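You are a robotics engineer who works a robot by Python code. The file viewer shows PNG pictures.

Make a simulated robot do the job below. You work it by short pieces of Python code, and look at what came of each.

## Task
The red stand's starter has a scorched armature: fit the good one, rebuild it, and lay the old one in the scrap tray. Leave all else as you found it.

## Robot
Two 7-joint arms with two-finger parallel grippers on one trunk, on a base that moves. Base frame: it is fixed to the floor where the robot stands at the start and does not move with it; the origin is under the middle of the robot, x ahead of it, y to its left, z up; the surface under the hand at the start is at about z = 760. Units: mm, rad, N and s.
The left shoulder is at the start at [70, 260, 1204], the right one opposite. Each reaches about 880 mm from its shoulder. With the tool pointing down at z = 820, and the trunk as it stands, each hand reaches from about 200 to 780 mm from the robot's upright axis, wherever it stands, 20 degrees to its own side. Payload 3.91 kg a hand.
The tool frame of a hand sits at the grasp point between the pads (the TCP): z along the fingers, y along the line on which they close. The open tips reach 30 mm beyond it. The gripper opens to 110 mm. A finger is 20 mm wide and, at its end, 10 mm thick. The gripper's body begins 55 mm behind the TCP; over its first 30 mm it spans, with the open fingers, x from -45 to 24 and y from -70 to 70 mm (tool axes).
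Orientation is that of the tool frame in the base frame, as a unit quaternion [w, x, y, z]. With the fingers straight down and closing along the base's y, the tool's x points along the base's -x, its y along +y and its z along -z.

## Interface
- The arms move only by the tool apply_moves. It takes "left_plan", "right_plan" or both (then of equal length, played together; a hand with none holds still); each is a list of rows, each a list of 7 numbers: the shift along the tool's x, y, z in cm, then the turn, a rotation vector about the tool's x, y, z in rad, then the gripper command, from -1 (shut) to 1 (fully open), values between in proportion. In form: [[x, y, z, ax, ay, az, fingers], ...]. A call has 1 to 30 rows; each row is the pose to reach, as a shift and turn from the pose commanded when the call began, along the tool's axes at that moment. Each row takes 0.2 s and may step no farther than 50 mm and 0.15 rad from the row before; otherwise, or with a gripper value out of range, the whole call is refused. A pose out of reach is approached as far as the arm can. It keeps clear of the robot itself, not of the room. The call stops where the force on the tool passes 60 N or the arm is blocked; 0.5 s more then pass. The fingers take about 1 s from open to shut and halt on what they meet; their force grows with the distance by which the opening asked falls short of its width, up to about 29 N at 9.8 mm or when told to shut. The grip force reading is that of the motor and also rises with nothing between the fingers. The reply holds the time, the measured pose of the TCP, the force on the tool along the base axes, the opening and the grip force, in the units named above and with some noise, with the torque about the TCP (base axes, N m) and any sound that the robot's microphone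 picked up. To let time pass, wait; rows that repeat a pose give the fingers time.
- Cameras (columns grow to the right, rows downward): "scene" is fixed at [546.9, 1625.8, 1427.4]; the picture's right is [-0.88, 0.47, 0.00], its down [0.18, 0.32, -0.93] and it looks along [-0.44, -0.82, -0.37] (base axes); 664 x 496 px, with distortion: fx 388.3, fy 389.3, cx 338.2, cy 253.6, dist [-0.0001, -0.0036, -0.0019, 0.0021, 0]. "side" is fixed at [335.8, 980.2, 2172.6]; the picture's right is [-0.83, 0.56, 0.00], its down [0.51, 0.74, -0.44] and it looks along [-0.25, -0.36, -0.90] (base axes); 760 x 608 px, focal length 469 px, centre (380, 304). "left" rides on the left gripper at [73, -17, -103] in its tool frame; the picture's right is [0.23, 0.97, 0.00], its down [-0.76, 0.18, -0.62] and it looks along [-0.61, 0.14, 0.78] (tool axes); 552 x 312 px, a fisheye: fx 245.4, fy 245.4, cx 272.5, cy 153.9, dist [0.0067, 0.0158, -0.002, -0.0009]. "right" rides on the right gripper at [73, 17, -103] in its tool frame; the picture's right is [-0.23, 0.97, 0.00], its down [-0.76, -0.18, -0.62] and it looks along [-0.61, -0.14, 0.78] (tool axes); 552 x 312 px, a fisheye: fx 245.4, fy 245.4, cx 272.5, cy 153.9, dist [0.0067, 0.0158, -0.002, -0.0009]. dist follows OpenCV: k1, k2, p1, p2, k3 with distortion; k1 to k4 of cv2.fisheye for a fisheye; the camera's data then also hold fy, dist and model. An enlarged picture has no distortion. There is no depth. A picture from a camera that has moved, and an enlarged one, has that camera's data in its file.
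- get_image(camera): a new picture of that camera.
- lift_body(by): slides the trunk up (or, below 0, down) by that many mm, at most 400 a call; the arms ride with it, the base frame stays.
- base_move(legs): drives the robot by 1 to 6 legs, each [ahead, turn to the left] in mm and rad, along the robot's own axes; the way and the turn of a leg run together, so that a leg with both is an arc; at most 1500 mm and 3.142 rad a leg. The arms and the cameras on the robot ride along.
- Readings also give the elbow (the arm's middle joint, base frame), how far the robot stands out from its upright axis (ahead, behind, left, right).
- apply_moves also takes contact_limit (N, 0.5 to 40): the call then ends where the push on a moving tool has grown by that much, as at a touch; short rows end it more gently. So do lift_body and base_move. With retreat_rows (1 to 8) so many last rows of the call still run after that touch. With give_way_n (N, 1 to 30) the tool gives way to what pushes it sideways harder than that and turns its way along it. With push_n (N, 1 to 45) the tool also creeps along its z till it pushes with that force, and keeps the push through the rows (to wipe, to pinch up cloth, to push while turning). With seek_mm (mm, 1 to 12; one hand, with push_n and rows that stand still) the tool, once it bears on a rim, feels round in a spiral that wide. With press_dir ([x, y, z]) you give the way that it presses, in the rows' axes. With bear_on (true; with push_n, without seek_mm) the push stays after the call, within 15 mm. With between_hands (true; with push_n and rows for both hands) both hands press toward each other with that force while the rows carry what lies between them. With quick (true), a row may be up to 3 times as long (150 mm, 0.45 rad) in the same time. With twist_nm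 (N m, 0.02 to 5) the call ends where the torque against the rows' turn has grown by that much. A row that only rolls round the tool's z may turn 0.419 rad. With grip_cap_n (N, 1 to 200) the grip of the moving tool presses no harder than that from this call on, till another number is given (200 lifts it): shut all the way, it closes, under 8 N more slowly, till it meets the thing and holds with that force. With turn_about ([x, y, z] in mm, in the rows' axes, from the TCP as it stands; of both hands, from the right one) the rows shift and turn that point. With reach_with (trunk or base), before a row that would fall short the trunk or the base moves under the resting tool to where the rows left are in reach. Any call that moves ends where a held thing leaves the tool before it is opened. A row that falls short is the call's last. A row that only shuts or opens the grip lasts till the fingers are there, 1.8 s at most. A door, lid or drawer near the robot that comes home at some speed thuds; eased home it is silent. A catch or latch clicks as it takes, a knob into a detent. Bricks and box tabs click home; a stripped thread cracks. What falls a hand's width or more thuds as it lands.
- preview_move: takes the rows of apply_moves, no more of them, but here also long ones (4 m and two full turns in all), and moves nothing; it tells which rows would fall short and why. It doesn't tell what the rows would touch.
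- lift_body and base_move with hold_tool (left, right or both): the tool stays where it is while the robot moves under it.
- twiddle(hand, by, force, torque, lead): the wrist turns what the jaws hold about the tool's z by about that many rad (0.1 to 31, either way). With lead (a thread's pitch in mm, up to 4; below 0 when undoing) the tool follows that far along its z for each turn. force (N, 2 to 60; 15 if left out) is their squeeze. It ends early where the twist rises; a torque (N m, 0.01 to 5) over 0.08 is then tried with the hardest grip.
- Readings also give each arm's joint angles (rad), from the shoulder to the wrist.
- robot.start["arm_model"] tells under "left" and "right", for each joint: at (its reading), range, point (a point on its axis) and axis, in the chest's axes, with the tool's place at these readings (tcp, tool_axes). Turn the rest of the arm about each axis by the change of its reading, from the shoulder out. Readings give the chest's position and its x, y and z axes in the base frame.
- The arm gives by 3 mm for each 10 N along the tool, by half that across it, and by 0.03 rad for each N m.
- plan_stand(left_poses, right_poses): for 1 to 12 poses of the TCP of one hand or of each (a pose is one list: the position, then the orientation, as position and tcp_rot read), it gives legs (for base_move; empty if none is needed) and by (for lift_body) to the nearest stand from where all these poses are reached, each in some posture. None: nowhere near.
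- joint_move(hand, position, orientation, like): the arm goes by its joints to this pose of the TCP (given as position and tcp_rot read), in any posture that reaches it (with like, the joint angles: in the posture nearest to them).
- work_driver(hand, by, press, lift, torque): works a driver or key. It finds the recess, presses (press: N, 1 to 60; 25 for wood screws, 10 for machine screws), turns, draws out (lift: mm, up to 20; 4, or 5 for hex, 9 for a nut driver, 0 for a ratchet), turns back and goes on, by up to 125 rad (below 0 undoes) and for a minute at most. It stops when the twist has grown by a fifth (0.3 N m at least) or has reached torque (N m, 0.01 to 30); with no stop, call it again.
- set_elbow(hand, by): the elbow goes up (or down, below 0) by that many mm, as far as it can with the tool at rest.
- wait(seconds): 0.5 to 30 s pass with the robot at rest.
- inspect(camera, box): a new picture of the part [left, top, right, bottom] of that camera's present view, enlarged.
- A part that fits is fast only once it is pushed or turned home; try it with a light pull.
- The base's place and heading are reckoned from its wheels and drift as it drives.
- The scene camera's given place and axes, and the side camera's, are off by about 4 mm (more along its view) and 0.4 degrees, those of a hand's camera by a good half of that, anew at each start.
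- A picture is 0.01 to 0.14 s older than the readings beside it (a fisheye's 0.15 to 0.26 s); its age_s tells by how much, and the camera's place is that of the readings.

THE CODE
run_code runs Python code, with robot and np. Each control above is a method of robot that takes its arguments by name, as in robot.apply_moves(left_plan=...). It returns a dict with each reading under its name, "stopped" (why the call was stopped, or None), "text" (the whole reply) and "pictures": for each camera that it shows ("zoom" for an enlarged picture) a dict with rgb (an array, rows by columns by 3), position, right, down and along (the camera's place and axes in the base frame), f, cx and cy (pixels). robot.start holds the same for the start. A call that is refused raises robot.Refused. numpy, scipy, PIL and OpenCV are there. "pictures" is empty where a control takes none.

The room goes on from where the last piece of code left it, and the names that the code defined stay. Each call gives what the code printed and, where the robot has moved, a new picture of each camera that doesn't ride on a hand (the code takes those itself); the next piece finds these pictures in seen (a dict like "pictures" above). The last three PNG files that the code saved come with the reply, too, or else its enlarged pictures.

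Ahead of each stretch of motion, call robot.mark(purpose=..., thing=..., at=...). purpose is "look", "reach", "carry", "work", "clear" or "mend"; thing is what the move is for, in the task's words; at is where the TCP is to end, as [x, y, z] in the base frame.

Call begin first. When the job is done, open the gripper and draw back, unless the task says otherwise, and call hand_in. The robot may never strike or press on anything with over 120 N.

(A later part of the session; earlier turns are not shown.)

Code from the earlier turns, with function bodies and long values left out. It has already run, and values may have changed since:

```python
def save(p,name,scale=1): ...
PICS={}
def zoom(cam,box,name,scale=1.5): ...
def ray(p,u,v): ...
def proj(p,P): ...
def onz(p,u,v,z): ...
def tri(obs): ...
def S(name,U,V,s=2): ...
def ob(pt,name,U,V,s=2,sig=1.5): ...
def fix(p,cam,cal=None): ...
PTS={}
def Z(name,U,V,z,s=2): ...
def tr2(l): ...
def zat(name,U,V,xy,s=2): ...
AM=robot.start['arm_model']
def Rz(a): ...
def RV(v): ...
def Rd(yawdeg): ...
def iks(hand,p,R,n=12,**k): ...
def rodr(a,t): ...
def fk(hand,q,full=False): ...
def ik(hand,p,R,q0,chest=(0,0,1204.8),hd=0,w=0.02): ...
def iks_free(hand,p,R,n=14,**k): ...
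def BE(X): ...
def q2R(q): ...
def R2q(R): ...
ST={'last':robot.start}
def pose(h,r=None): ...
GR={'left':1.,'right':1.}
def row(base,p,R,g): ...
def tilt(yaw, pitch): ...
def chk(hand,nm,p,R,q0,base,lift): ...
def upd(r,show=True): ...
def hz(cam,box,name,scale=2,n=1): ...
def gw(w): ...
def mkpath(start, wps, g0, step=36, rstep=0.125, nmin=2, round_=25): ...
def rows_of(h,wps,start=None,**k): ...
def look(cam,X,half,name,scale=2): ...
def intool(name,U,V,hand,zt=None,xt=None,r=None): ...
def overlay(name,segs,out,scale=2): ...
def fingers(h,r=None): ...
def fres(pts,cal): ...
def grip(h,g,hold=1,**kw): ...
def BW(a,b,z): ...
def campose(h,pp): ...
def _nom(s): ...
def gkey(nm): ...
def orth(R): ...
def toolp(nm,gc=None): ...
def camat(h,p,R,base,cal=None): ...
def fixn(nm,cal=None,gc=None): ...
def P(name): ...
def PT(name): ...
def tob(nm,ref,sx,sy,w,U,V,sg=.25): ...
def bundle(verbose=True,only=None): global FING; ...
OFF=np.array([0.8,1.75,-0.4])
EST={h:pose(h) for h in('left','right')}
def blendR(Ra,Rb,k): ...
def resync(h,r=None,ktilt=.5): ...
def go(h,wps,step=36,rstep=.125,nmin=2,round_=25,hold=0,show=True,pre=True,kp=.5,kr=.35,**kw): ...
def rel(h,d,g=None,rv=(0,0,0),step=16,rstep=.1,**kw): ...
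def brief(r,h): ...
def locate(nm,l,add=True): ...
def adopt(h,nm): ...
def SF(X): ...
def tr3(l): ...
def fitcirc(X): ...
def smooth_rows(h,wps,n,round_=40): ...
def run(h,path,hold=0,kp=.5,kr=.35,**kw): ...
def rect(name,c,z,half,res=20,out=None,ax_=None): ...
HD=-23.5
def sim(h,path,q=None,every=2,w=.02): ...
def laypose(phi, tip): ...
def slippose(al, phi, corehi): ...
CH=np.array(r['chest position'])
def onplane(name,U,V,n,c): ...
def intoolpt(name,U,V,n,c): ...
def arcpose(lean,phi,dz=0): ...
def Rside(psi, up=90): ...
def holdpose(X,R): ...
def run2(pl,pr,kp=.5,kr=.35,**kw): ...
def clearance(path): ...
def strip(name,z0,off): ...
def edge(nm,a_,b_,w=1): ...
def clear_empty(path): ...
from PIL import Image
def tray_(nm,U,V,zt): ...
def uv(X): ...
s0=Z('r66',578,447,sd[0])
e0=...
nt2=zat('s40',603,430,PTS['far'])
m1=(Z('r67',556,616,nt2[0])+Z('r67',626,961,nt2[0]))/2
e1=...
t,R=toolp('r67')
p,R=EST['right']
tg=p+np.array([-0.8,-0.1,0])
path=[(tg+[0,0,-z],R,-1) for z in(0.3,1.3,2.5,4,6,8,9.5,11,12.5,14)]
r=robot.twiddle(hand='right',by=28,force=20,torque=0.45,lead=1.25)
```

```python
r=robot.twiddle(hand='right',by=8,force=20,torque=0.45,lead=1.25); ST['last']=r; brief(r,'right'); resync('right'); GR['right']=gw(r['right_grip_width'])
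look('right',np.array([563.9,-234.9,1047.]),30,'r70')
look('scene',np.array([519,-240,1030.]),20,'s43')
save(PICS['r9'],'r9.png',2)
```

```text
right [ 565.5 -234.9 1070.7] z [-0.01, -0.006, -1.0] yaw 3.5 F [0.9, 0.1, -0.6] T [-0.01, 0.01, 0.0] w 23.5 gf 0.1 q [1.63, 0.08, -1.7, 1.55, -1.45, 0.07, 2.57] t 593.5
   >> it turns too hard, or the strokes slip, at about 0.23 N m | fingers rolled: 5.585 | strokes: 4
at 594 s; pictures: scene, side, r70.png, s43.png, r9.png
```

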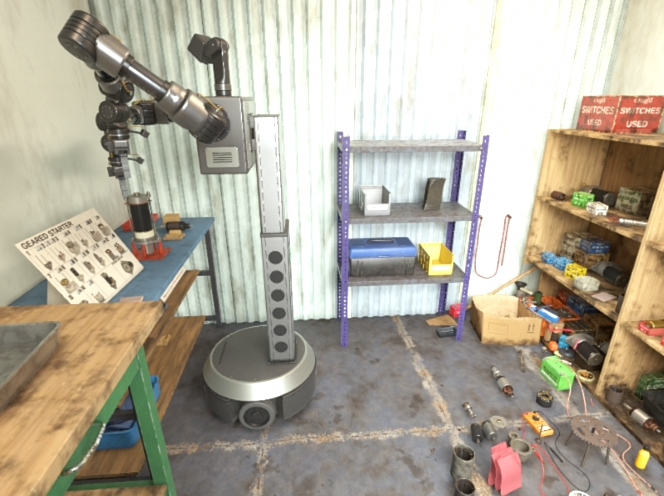

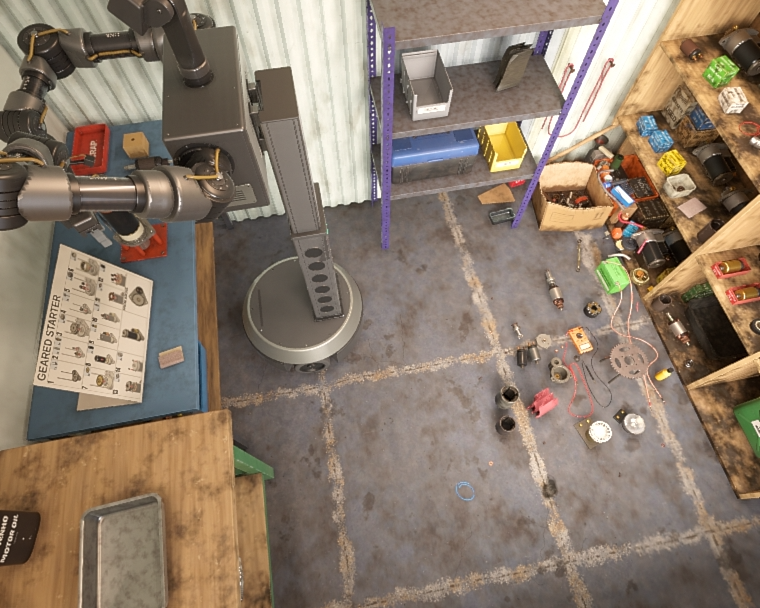

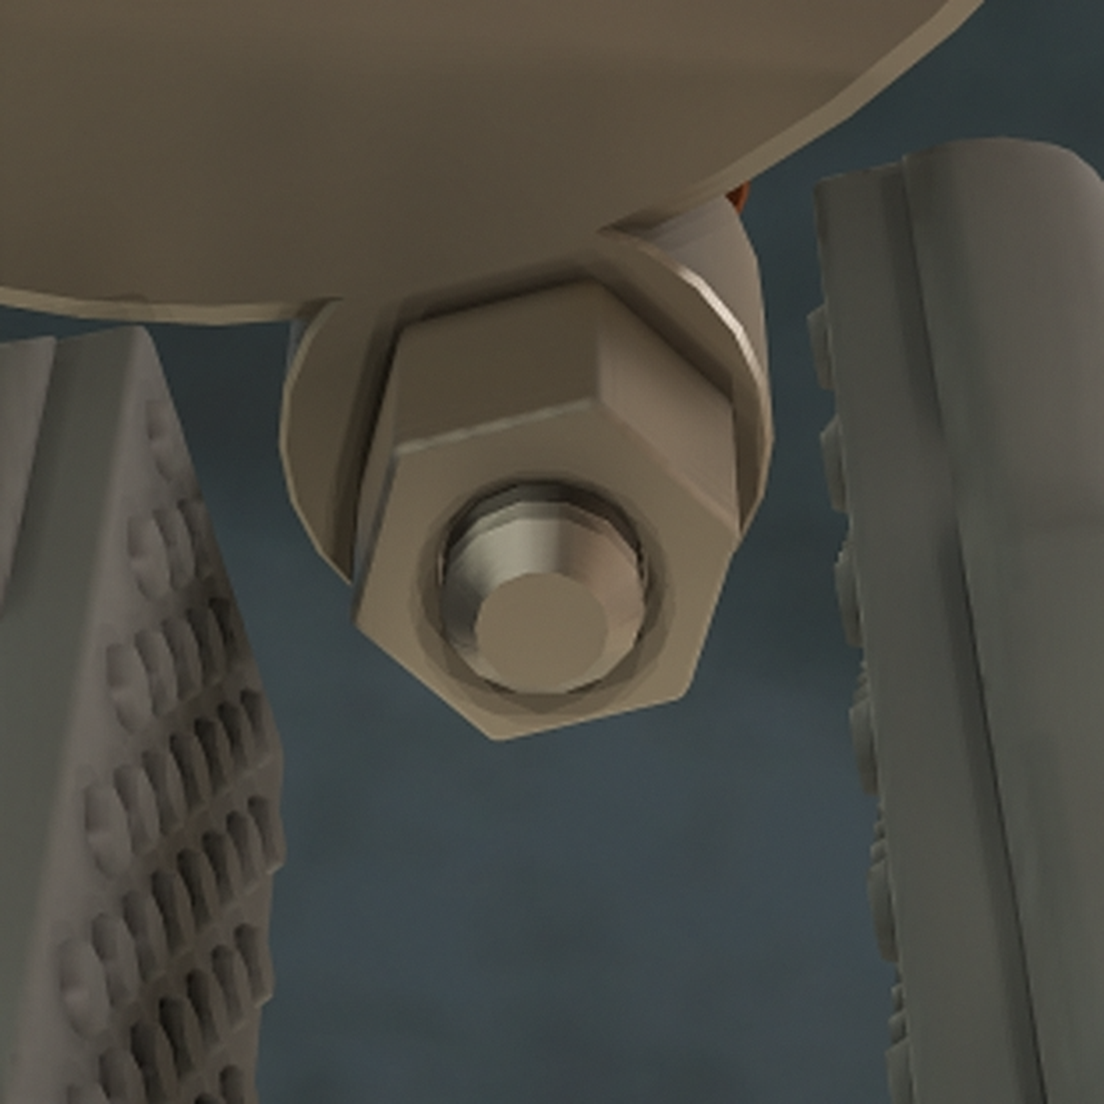

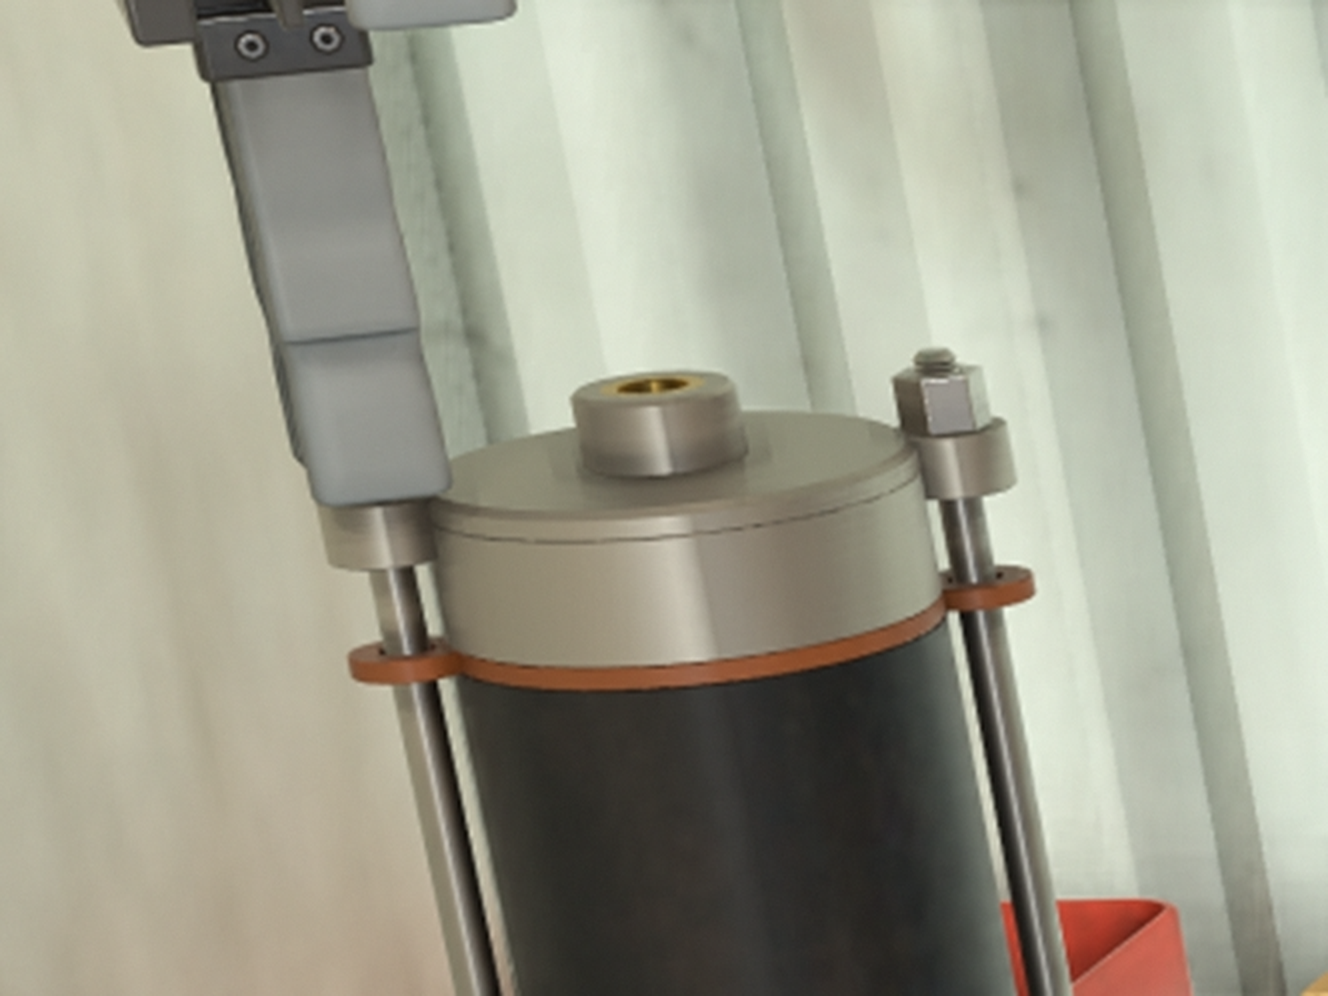

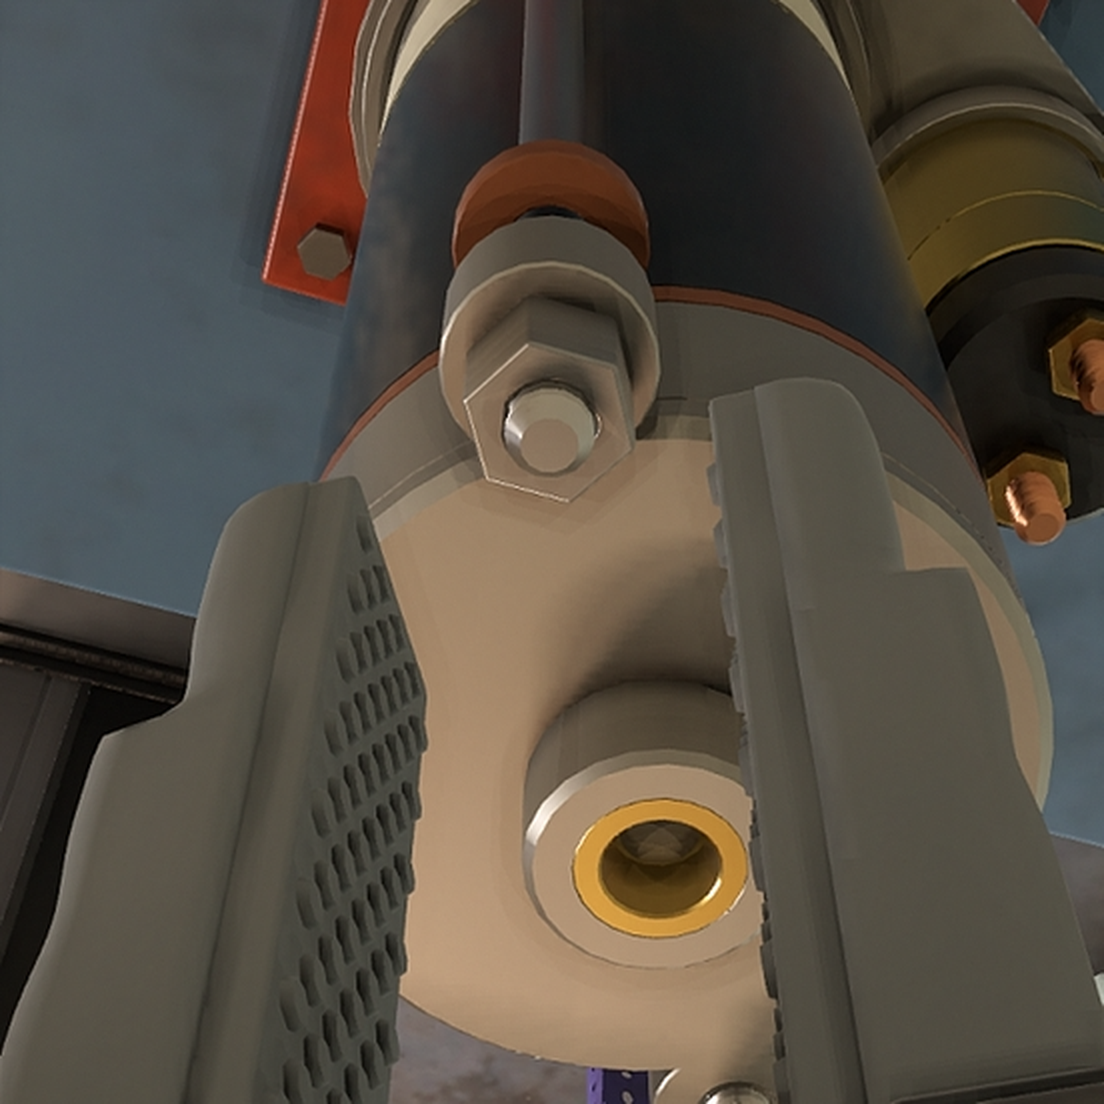

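```python
look('side',BW(700,-450,780),48,'d6')
r=robot.get_image(camera='right'); Image.fromarray(r['pictures']['right']['rgb']).resize((1104,624),Image.LANCZOS).save('rfull.png')
look('scene',BW(620,-400,790),28,'s44')
print(ST['last']['text'])
print(AM['right']['range'])
```

```text
time: 593.5
left_position: [541.6, 27.6, 1193.9]
left_tcp_rot: [0.0, -0.002, 1.0, 0.0]
left_ft_force: [-0.2, 0.1, 0.4]
left_mean force: [0.05, 0.07, 0.06]
left_ft_torque: [-0.02, -0.01, 0.0]
left_grip_width: 41.6
left_gripper_force: 0.1
left_joint angles: [2.339, 0.445, -2.173, 2.375, -0.934, 0.323, -2.477]
left_elbow: [578.5, 234.4, 1578.2]
right_position: [565.5, -234.9, 1070.7]
right_tcp_rot: [-0.005, -0.031, 1.0, -0.003]
right_ft_force: [0.9, 0.1, -0.6]
right_mean force: [0.04, 0.11, 0.3]
right_ft_torque: [-0.01, 0.01, 0.0]
right_grip_width: 23.5
right_gripper_force: 0.1
right_joint angles: [1.632, 0.077, -1.703, 1.548, -1.454, 0.07, 2.573]
right_elbow: [421.0, -418.0, 1365.6]
trunk travel left (down, up): [-860.0, 80.0]
robot x, y, heading: [109.5, -2.7, -0.412]
stands out: [557.0, 284.0, 477.0, 328.0]
chest position: [111.4, -0.7, 1346.2]
chest axes: [[0.9184, -0.3956, -0.0002], [0.3956, 0.9184, -0.0001], [0.0003, 0.0, 1.0]]
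fingers rolled: 5.585
strokes: 4
stopped: it turns too hard, or the strokes slip, at about 0.23 N m
[[-1.15192, 2.96706], [-0.40143, 2.56563], [-2.56563, 2.56563], [0.03491, 2.51327], [-1.46608, 1.46608], [-2.00713, 2.00713], [-3.00197, 3.00197]]
at 594 s; pictures: d6.png, rfull.png, s44.png
```

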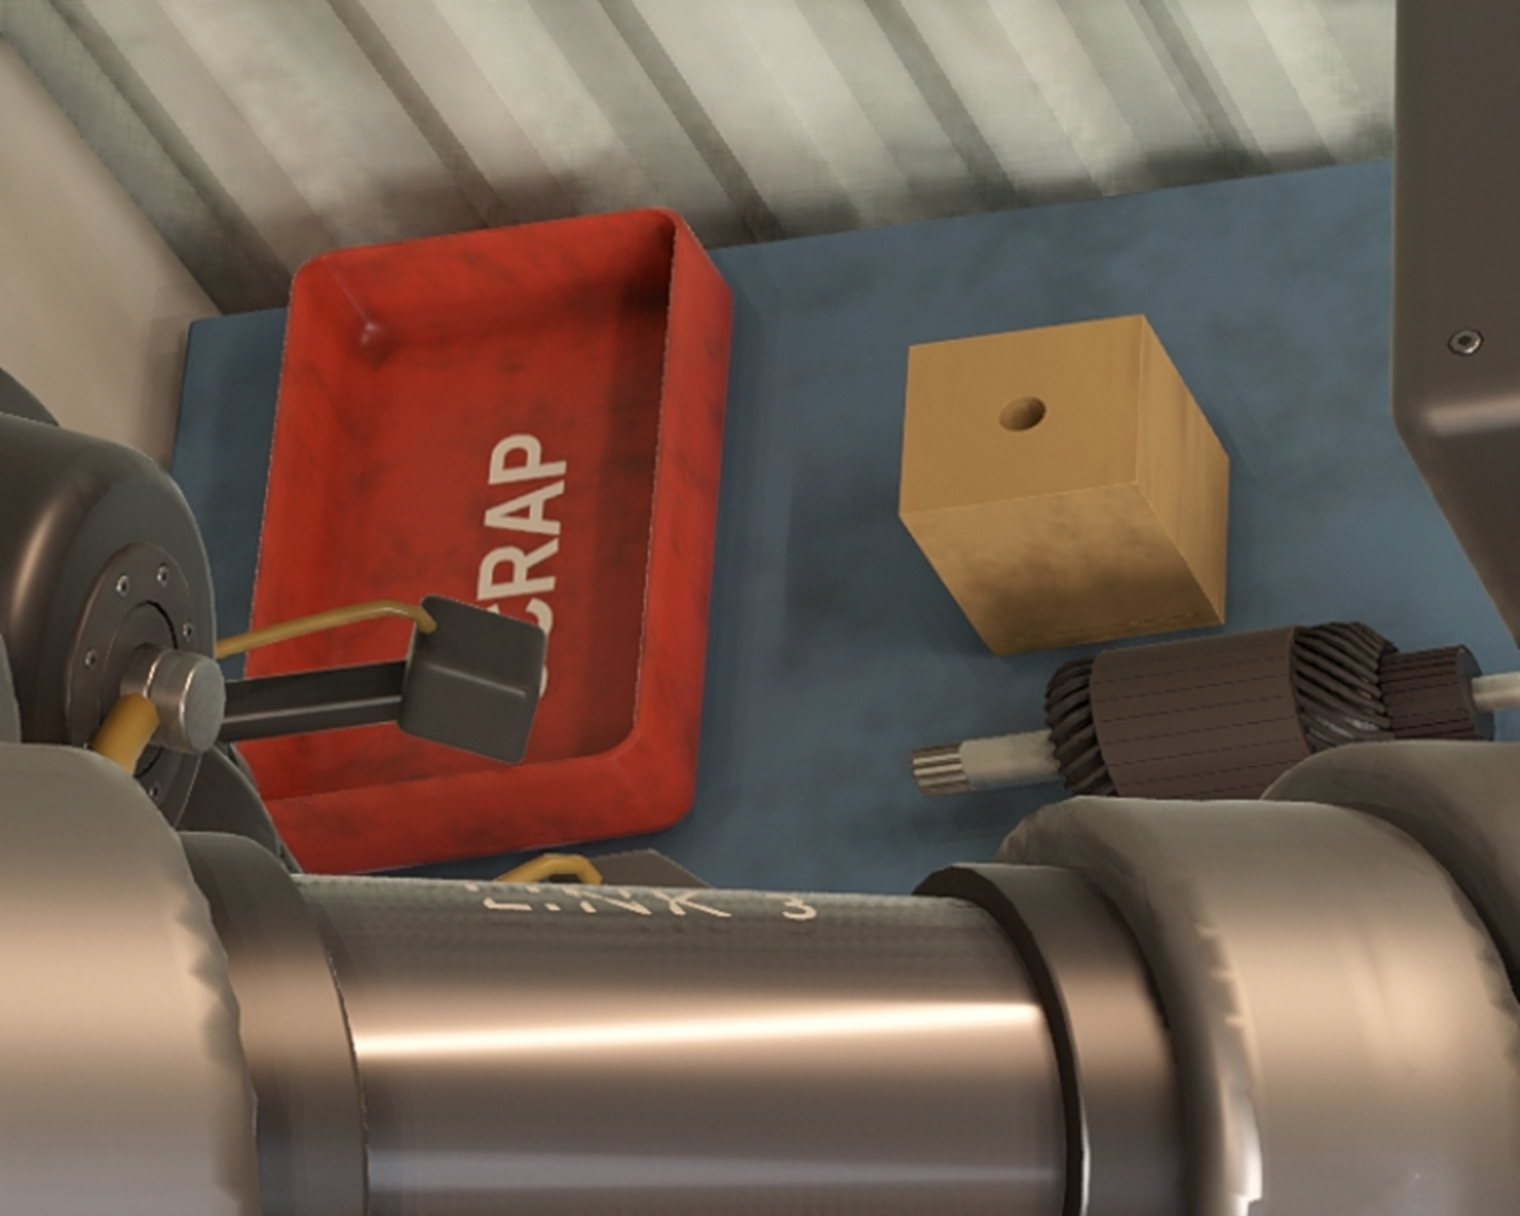

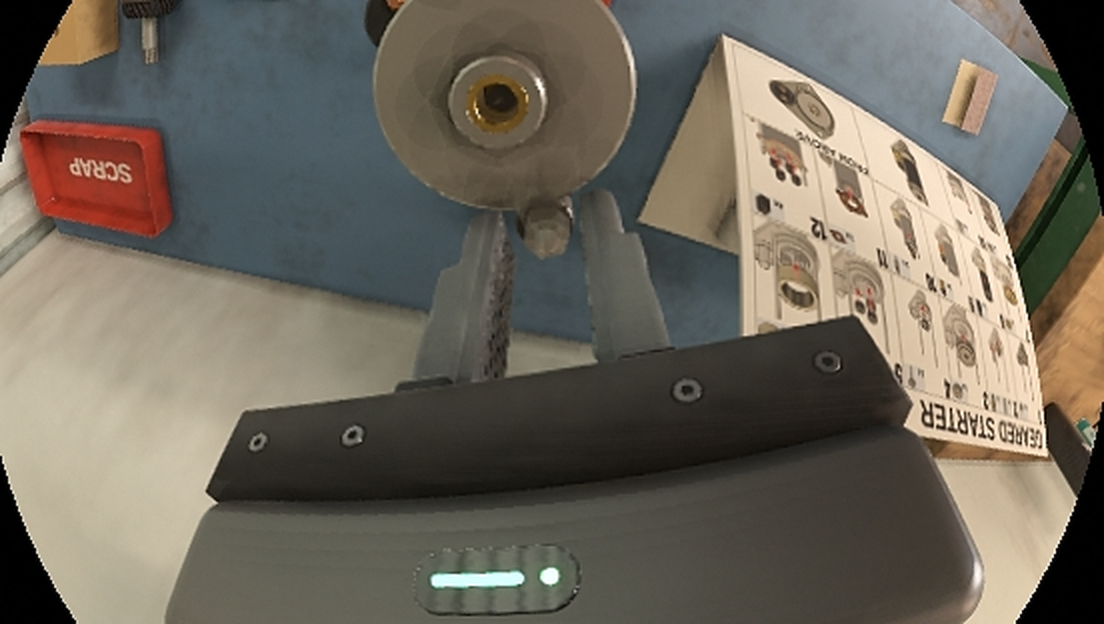

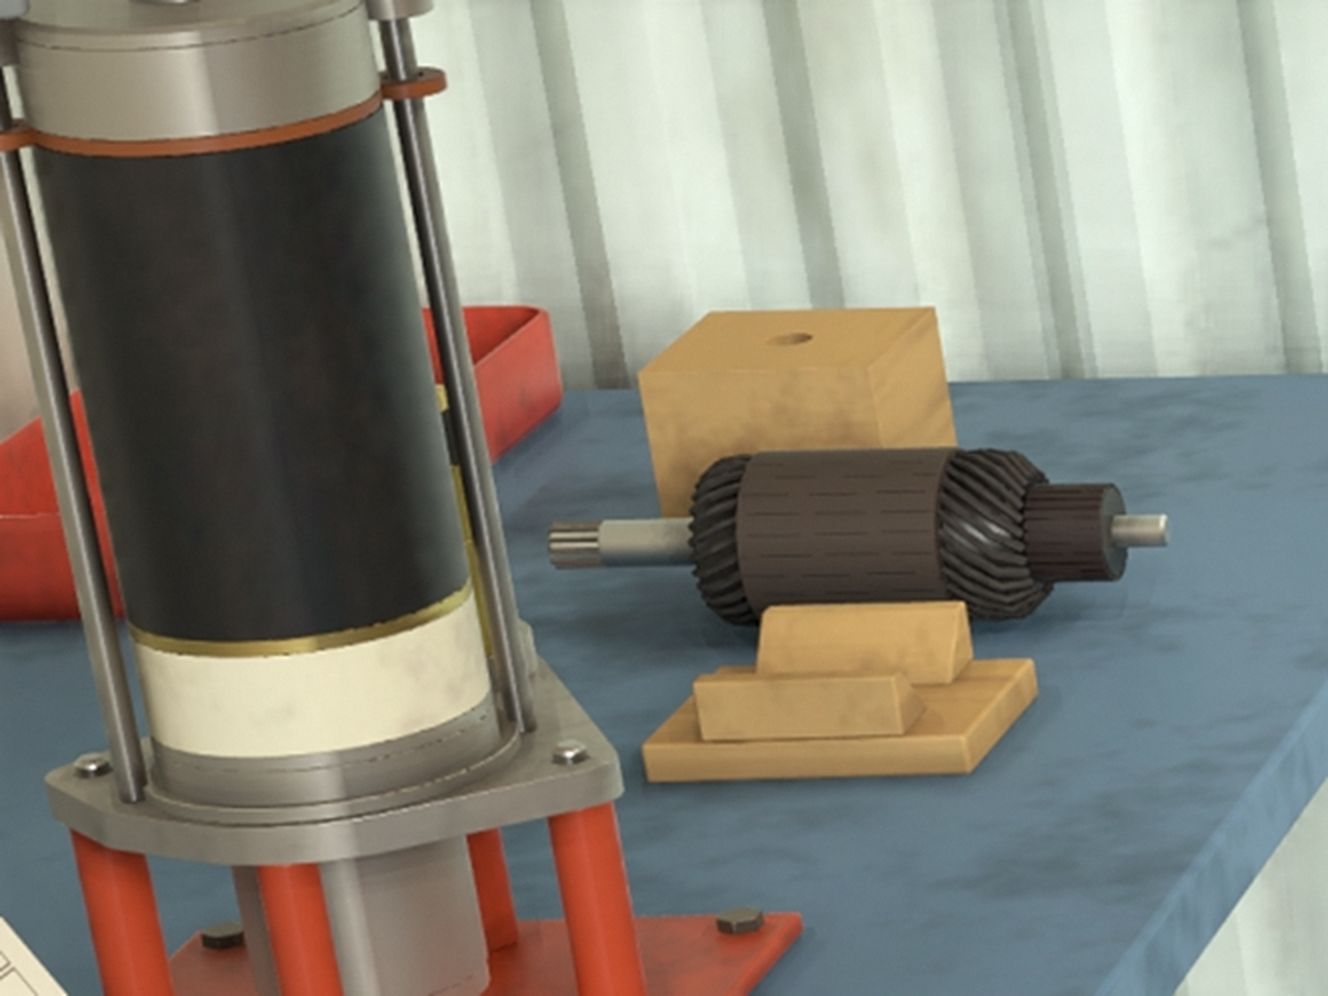

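```python
print('pinion',[np.round(x,1) for x in (BE(tr2([('d6',912,772),('s44',550,546)])[0]),)],tr2([('d6',912,772),('s44',550,546)]))
print('side pinion',BE(Z('d6',912,772,786.5)),'shaft',BE(Z('d6',1050,759,786.5)),'stub',BE(Z('d6',1500,689,786.5)),'hole',BE(Z('d6',1022,412,820.6)),BE(PTS['hole']))
print('scene',BE(Z('s44',550,546,786.5)),BE(Z('s44',1166,530,786.5)))
for U,V in[(292,290),(320,254),(480,230),(650,208),(677,225),(655,500),(634,730),(610,754),(400,782),(270,480)]: print('rim',BE(Z('d6',U,V,795)).round(1))
print('floor',BE(Z('d6',367,338,762)).round(1),'base',BE(Z('d6',733,300,762)).round(1),BE(Z('d6',690,810,762)).round(1))
def Rlean(yaw,lex,ley=0):
    return RV(np.radians(-lex)*ey_+np.radians(ley)*(-ex_))@Rd(yaw)
ex_=BW(1,0,0)-BW(0,0,0); ey_=BW(0,1,0)-BW(0,0,0)
print(Rlean(66.4,20)[:,2]@ex_,Rlean(66.4,0,10)[:,2]@ey_)
q0=np.array(ST['last']['right_joint angles'])
def tryq(p,R,dz,q,dh=0):
    ch=np.array([111.4,-.7,1346.2+dz]); q,ep,er,el=ik('right',p,R,q,chest=ch,hd=HD+dh,w=.004); return q,round(ep,1),BE(el).round()
for dz in(0,-100,-150,-200,-250):
    q=np.array([1.3,.5,-2.0,1.3,-1.,0,2.3]); print(dz,'grasp',*tryq(BW(559,-366,808),Rd(-23.6),dz,q))
    for le in(0,15,25):
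        R=Rlean(66.4,le); q=np.array([1.3,.5,-2.0,.8,-1.,0,.7]); print('   tray',le,*tryq(BW(772,-497,790)-R[:,2]*22,R,dz,q))
```

```text
pinion [array([ 648.7, -368.5,  786.7])] (array([ 446.9 , -597.43,  786.7 ]), [0.29, 0.29])
side pinion [ 649.11 -368.71  786.5 ] shaft [ 608.41 -366.36  786.5 ] stub [ 475.14 -369.75  786.5 ] hole [ 605.51 -473.29  820.6 ] [ 605.3  -472.22  820.58]
scene [ 648.61 -369.1   786.5 ] [ 467.68 -371.26  786.5 ]
rim [ 846.3 -595.7  795. ]
rim [ 839.1 -610.   795. ]
rim [ 790.4 -611.5  795. ]
rim [ 738.3 -611.5  795. ]
rim [ 729.4 -602.4  795. ]
rim [ 728.  -485.2  795. ]
rim [ 727.7 -392.   795. ]
rim [ 734.1 -383.7  795. ]
rim [ 795.1 -383.9  795. ]
rim [ 845.3 -515.1  795. ]
floor [ 843.1 -608.9  762. ] base [ 729.  -604.6  762. ] [ 728.1 -390.4  762. ]
0.34202014332566866 -0.1736481776669303
0 grasp [ 0.99  0.86 -1.62  1.43 -1.02 -0.29  2.06] 0.0 [ 398. -483. 1198.]
   tray 0 [ 1.14  0.4  -2.57  0.2  -0.47  0.79  0.6 ] 46.7 [ 485. -347. 1175.]
   tray 15 [ 1.08  0.44 -2.57  0.18 -0.19  0.68  0.75] 13.8 [ 469. -360. 1158.]
   tray 25 [ 1.06  0.52 -2.14  0.29 -0.31  0.43  0.38] 0.0 [ 463. -380. 1165.]
-100 grasp [ 1.33  0.96 -1.86  1.71 -1.11 -0.2   2.3 ] 0.0 [ 407. -508. 1181.]
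   tray 0 [ 1.32  0.42 -2.57  0.26 -0.71  0.86  0.42] 22.0 [ 508. -353. 1134.]
   tray 15 [ 1.3   0.59 -1.93  0.43 -0.85  0.34  0.06] 0.0 [ 489. -401. 1147.]
   tray 25 [ 1.11  0.81 -1.37  0.8  -0.82 -0.09 -0.11] 0.0 [ 430. -468. 1127.]
-150 grasp [ 1.52  0.98 -1.96  1.81 -1.15 -0.13  2.38] 0.0 [ 407. -514. 1172.]
   tray 0 [ 1.42  0.43 -2.57  0.3  -0.84  0.88  0.34] 15.4 [ 516. -357. 1118.]
   tray 15 [ 1.38  0.69 -1.74  0.6  -1.01  0.16 -0.01] 0.0 [ 478. -432. 1131.]
   tray 25 [ 1.23  0.88 -1.45  0.94 -0.89 -0.1  -0.  ] 0.0 [ 424. -488. 1111.]
-200 grasp [ 1.7   0.99 -2.05  1.89 -1.19 -0.05  2.45] 0.0 [ 403. -517. 1162.]
   tray 0 [ 1.52  0.44 -2.57  0.35 -0.96  0.88  0.25] 11.9 [ 521. -360. 1103.]
   tray 15 [ 1.5   0.75 -1.81  0.74 -1.07  0.16  0.07] 0.0 [ 470. -450. 1117.]
   tray 25 [ 1.37  0.93 -1.57  1.04 -0.95 -0.07  0.09] 0.0 [ 420. -499. 1097.]
-250 grasp [ 1.89  0.99 -2.14  1.95 -1.23  0.05  2.5 ] 0.0 [ 397. -517. 1152.]
   tray 0 [ 1.62  0.45 -2.57  0.39 -1.07  0.88  0.18] 11.1 [ 523. -363. 1088.]
   tray 15 [ 1.63  0.77 -1.91  0.83 -1.11  0.21  0.13] 0.0 [ 465. -458. 1104.]
   tray 25 [ 1.53  0.95 -1.68  1.11 -1.   -0.03  0.17] 0.0 [ 418. -505. 1083.]
at 594 s; pictures: none, as the robot has not moved
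```

```python
sp=fix(seen['side'],'side') if 'side' in seen else fix(robot.get_image(camera='side')['pictures']['side'],'side')
print('poster foot',BE(onz(sp,152,272,760)).round(),BE(onz(sp,143,402,760)).round(),'left hand',BE(pose('left')[0]).round())
assert BE(onz(sp,152,272,760))[0]>520
p,R0=EST['right']; Rg=Rd(-23.6); G=BW(558.8,-370,807.5)+OFF
robot.mark(purpose='reach',thing='scorched armature',at=[round(float(x),1) for x in G])
hi=G+[0,0,262]
path=smooth_rows('right',[(np.array([p[0],p[1],1112.]),R0,gw(26)),(BW(585,-130,1112),blendR(R0,Rg,.4),gw(50)),(hi,Rg,gw(76))],17,round_=20)
sim('right',path,w=.004,every=4)
r=run('right',path)
print('elbow',BE(np.array(r['right_elbow'])))
r=robot.lift_body(by=-200); ST['last']=r; brief(r,'right'); brief(r,'left'); print('elbow',BE(np.array(r['right_elbow'])))
for h in('left','right'): EST[h]=((EST[h][0]+[0,0,-200]+pose(h)[0])/2,EST[h][1])
CH=np.array(r['chest position'],float) if 'chest position' in r else CH+[0,0,-200]; print(CH)
look('right',G+[0,0,-20],110,'r71')
look('scene',np.array([519,-240,1030.]),20,'s45')
```

```text
poster foot [542.  98. 760.] [558. 557. 760.] left hand [ 485.  242. 1194.]
0 [ 612.   11. 1075.] [ 1.8   0.03 -1.99  1.61 -1.16  0.22  2.67] e0.0 m0.31 j5 elb [ 546. -198. 1427.] wr [ 613.   13. 1265.]
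4 [ 604.  -32. 1112.] [ 1.9   0.15 -2.    1.76 -1.15  0.26  2.75] e0.0 m0.25 j7 elb [ 537. -243. 1463.] wr [ 605.  -31. 1302.]
8 [ 580. -177. 1104.] [ 1.93  0.52 -2.07  2.02 -1.16  0.15  2.79] e0.0 m0.21 j7 elb [ 500. -380. 1459.] wr [ 580. -176. 1294.]
12 [ 565. -314. 1079.] [ 1.91  0.87 -2.14  2.02 -1.21  0.07  2.6 ] e0.0 m0.26 j5 elb [ 429. -488. 1426.] wr [ 565. -314. 1269.]
16 [ 559. -368. 1069.] [ 1.9   1.   -2.15  1.96 -1.23  0.06  2.49] e0.0 m0.23 j5 elb [ 395. -519. 1411.] wr [ 559. -368. 1259.]
right [ 363.4 -560.7 1070.9] z [0.0, 0.002, -1.0] yaw -23.5 F [-0.4, 0.2, 0.1] T [-0.01, -0.01, -0.01] w 75.1 gf 0.0 q [1.89, 1.01, -2.1, 1.96, -1.27, 0.06, 2.49] t 597.7
elbow [ 393.3  -519.82 1404.3 ]
right [ 363.9 -561.3  871.5] z [0.0, 0.002, -1.0] yaw -23.5 F [0.0, 0.0, -0.4] T [-0.05, -0.01, 0.0] w 75.1 gf 0.1 q [1.9, 1.01, -2.11, 1.96, -1.26, 0.06, 2.49] t 600.7
left [541.8  27.6 994.3] z [0.0, 0.0, -1.0] yaw 0.2 F [0.0, -0.5, 1.4] T [0.04, 0.0, -0.01] w 41.6 gf 0.0 q [2.33, 0.44, -2.17, 2.38, -0.94, 0.31, -2.48] t 600.7
elbow [ 391.73 -521.71 1207.1 ]
[ 111.    -1.4 1149.9]
at 601 s; pictures: scene, side, r71.png, s45.png
```

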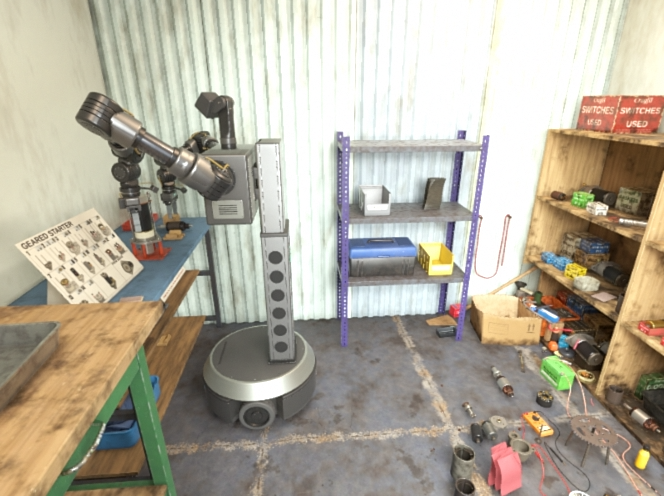

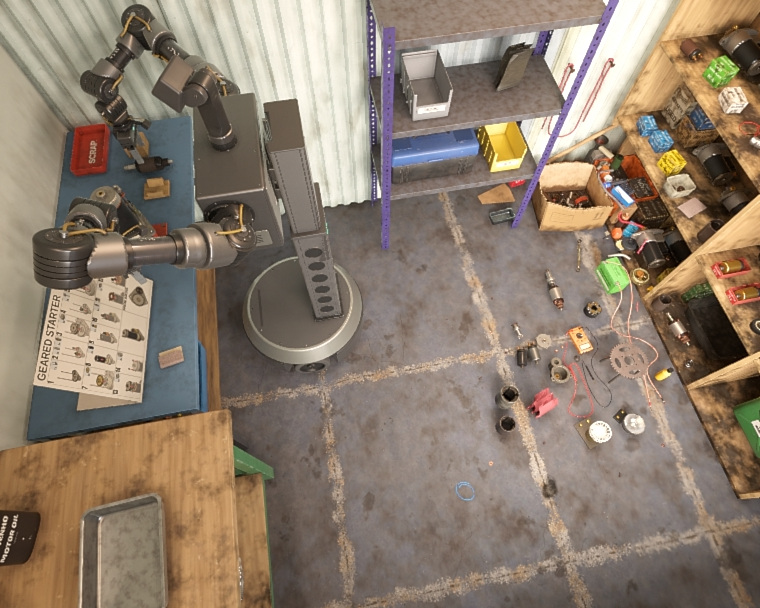

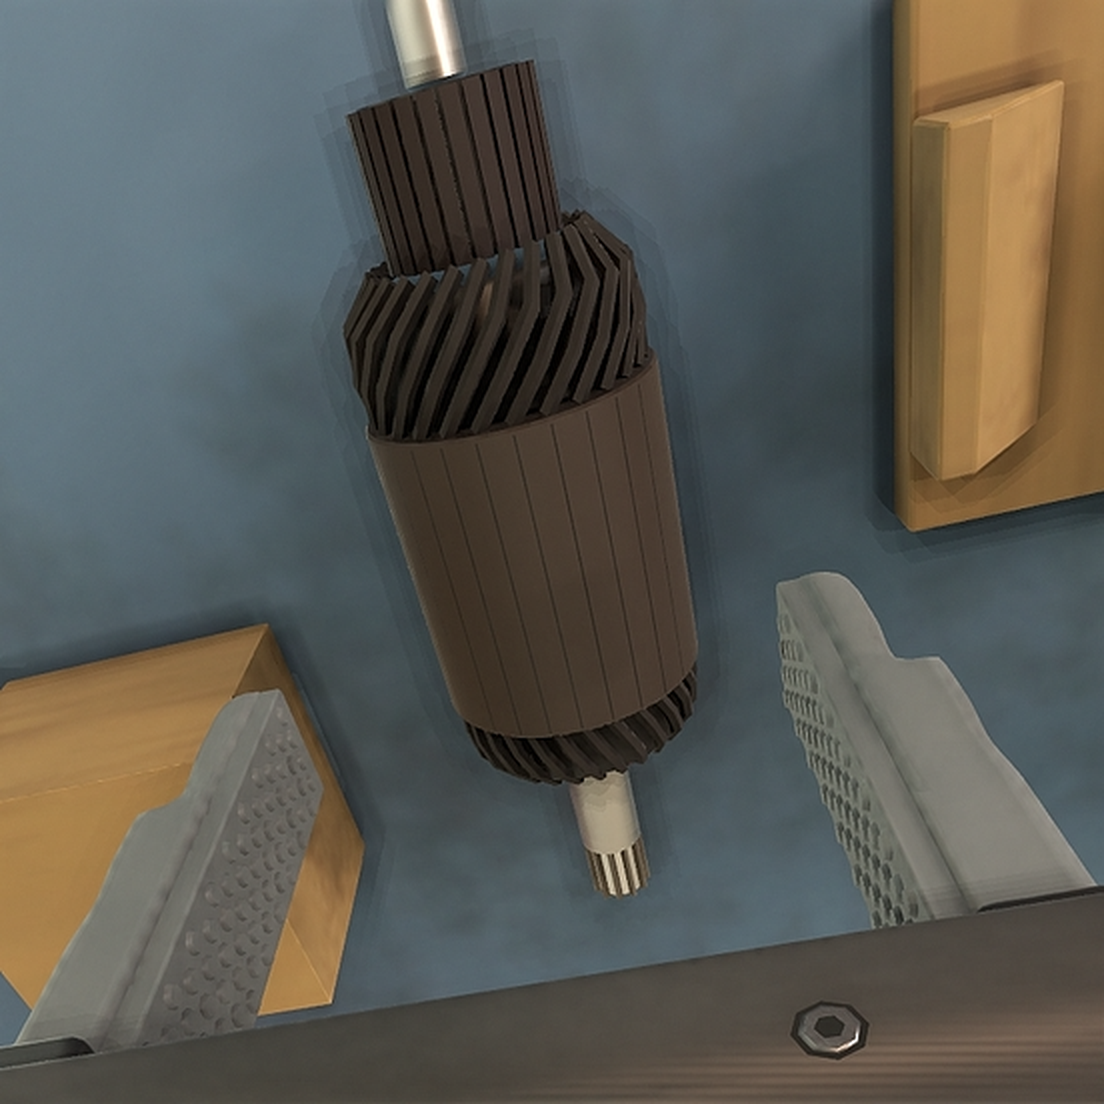

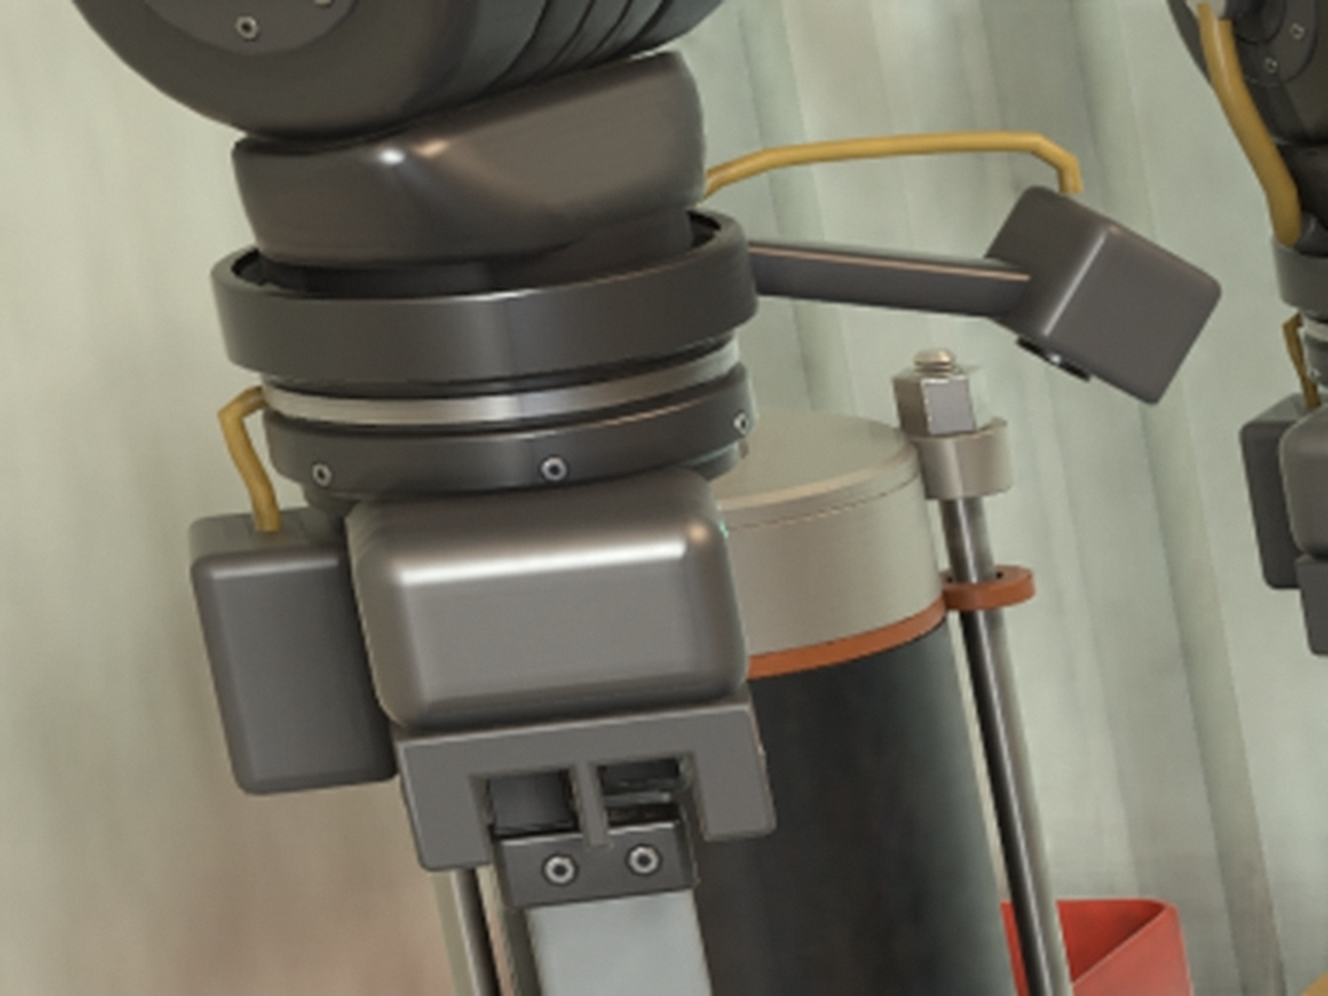

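```python
t,R=toolp('r71'); a=Z('r71',520,429,813.5); b=Z('r71',588,729,813.5); pin=Z('r71',621,884,786.5); stb=Z('r71',431,78,786.5)
print(BE(t),BE(a),BE(b),BE(pin),BE(stb))
ang=np.degrees(np.arctan2(*(pin-stb)[[1,0]])); print('axis yaw',ang)
axis=(pin-stb)/np.linalg.norm(pin-stb); mid=stb+axis*(((a+b)/2-stb)@axis); print('core mid',BE(mid))
p,R0=EST['right']; Rg=Rd(ang); G=np.r_[(mid+axis*0.5-t)[:2]+p[:2],807.3]
print(BE(G))
robot.mark(purpose='reach',thing='scorched armature',at=[round(float(x),1) for x in G])
path=smooth_rows('right',[(G+[0,0,35],Rg,gw(74)),(G,Rg,gw(72))],7,round_=8)
r=run('right',path)
r=grip('right',-1)
look('right',G+[0,0,-10],130,'r72')
```

```text
[ 557.07 -370.04  871.34] [ 525.7  -365.03  813.5 ] [ 582.89 -365.15  813.5 ] [ 646.45 -367.91  786.5 ] [ 479.82 -368.44  786.5 ]
axis yaw -23.4184165374052
core mid [ 554.3 -368.2  786.5]
[ 555.9  -366.59  807.3 ]
right [ 361.7 -557.7  806.6] z [-0.002, 0.002, -1.0] yaw -23.5 F [1.2, -0.8, 0.4] T [0.03, 0.02, 0.0] w 71.8 gf 0.1 q [1.73, 0.99, -2.12, 1.91, -1.15, -0.05, 2.46] t 602.7
right [ 362.  -557.6  806.7] z [-0.002, 0.0, -1.0] yaw -23.5 F [0.4, 0.0, 0.1] T [0.08, 0.16, 0.05] w 53.4 gf 28.5 q [1.73, 0.99, -2.12, 1.91, -1.15, -0.05, 2.46] t 603.7
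at 604 s; pictures: scene, side, r72.png
```

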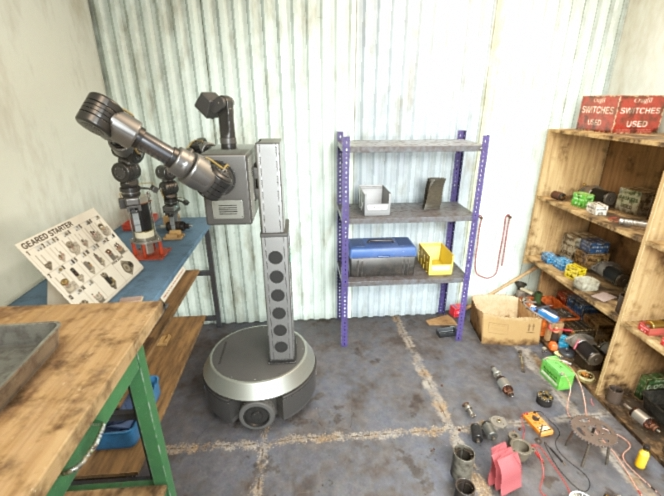

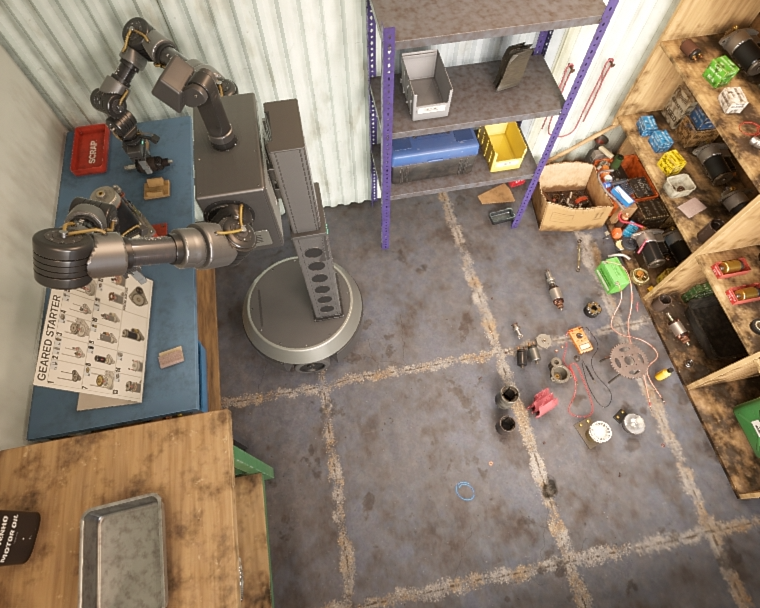

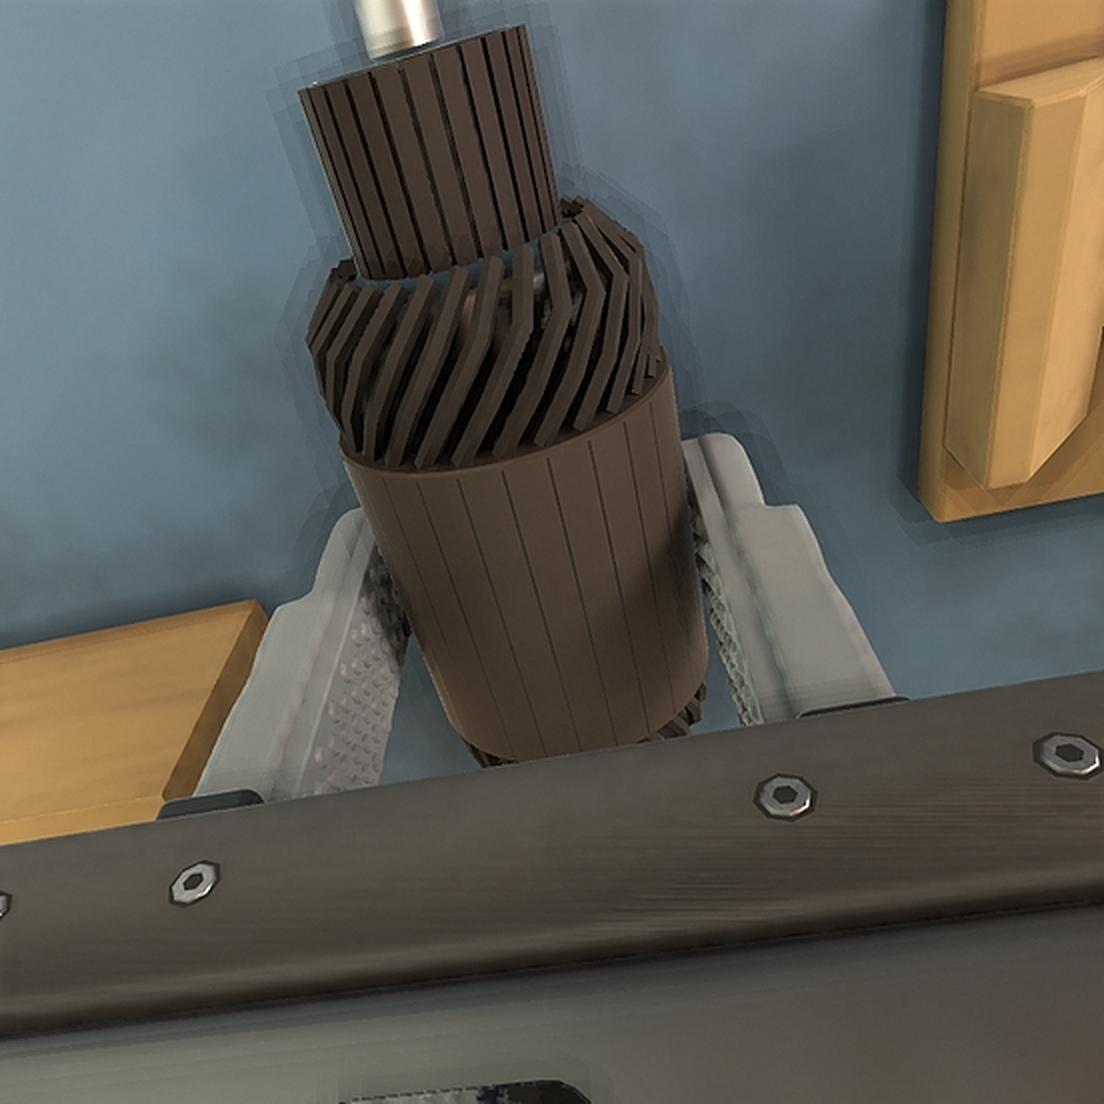

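```python
p,R0=EST['right']; Rt=Rlean(66.4,18); AX=BW(788,-500,788.5)+OFF; T=AX-Rt[:,2]*20.3
robot.mark(purpose='carry',thing='scorched armature',at=[round(float(x),1) for x in T])
path=smooth_rows('right',[(p+[0,0,70],R0,-1),(BW(600,-392,912),blendR(R0,Rt,.2),-1),(BW(755,-485,905),blendR(R0,Rt,.95),-1),(T+[0,0,52],Rt,-1)],24,round_=22)
q=sim('right',path,w=.004,every=3); print(ik('right',T,Rt,q,chest=CH,hd=HD,w=.004)[:2])
r=run('right',path); print('elbow',BE(np.array(r['right_elbow'])))
look('side',BW(780,-500,800),40,'d7')
r_=robot.get_image(camera='right'); Image.fromarray(r_['pictures']['right']['rgb']).resize((1104,624),Image.LANCZOS).save('rfull.png')
look('right',AX+[0,0,30],150,'r73')
```

```text
0 [ 555. -366.  810.] [ 1.7   1.   -2.05  1.9  -1.19 -0.05  2.45] e0.0 m0.27 j5 elb [ 401. -519. 1165.] wr [ 555. -366. 1000.]
3 [ 555. -366.  849.] [ 1.84  1.   -2.12  1.95 -1.22  0.02  2.49] e0.0 m0.24 j5 elb [ 397. -520. 1195.] wr [ 555. -366. 1039.]
6 [ 581. -381.  897.] [ 2.    0.97 -2.19  1.9  -1.25  0.11  2.27] e0.0 m0.22 j5 elb [ 395. -513. 1232.] wr [ 575. -376. 1087.]
9 [ 625. -407.  911.] [ 2.    0.94 -2.19  1.74 -1.24  0.1   1.83] e0.0 m0.23 j5 elb [ 403. -506. 1236.] wr [ 607. -396. 1100.]
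12 [ 668. -433.  909.] [ 1.93  0.93 -2.12  1.56 -1.21  0.07  1.36] e0.0 m0.25 j5 elb [ 411. -503. 1223.] wr [ 636. -420. 1096.]
15 [ 710. -458.  907.] [ 1.84  0.91 -2.03  1.35 -1.17  0.07  0.88] e0.0 m0.29 j5 elb [ 422. -498. 1205.] wr [ 666. -449. 1091.]
18 [ 751. -482.  904.] [ 1.75  0.86 -1.94  1.1  -1.13  0.12  0.39] e0.0 m0.34 j5 elb [ 439. -485. 1187.] wr [ 695. -479. 1085.]
21 [ 776. -495.  869.] [ 1.62  0.78 -1.86  0.84 -1.09  0.16  0.15] e0.0 m0.38 j5 elb [ 462. -462. 1155.] wr [ 718. -495. 1049.]
23 [ 782. -498.  859.] [ 1.59  0.76 -1.84  0.77 -1.08  0.17  0.09] e0.0 m0.39 j5 elb [ 469. -454. 1146.] wr [ 723. -498. 1040.]
(array([ 1.45,  0.72, -1.74,  0.67, -1.03,  0.14,  0.02]), np.float64(0.0008767755269784409))
right [ 517.3 -767.6  860.5] z [0.286, -0.122, -0.951] yaw 66.5 F [0.0, 1.8, -8.3] T [0.03, 0.03, 0.05] w 53.4 gf 29.0 q [1.7, 0.76, -2.15, 0.89, -0.91, 0.3, 0.28] t 609.6
elbow [ 466.31 -457.37 1169.3 ]
at 610 s; pictures: scene, side, d7.png, rfull.png, r73.png
```

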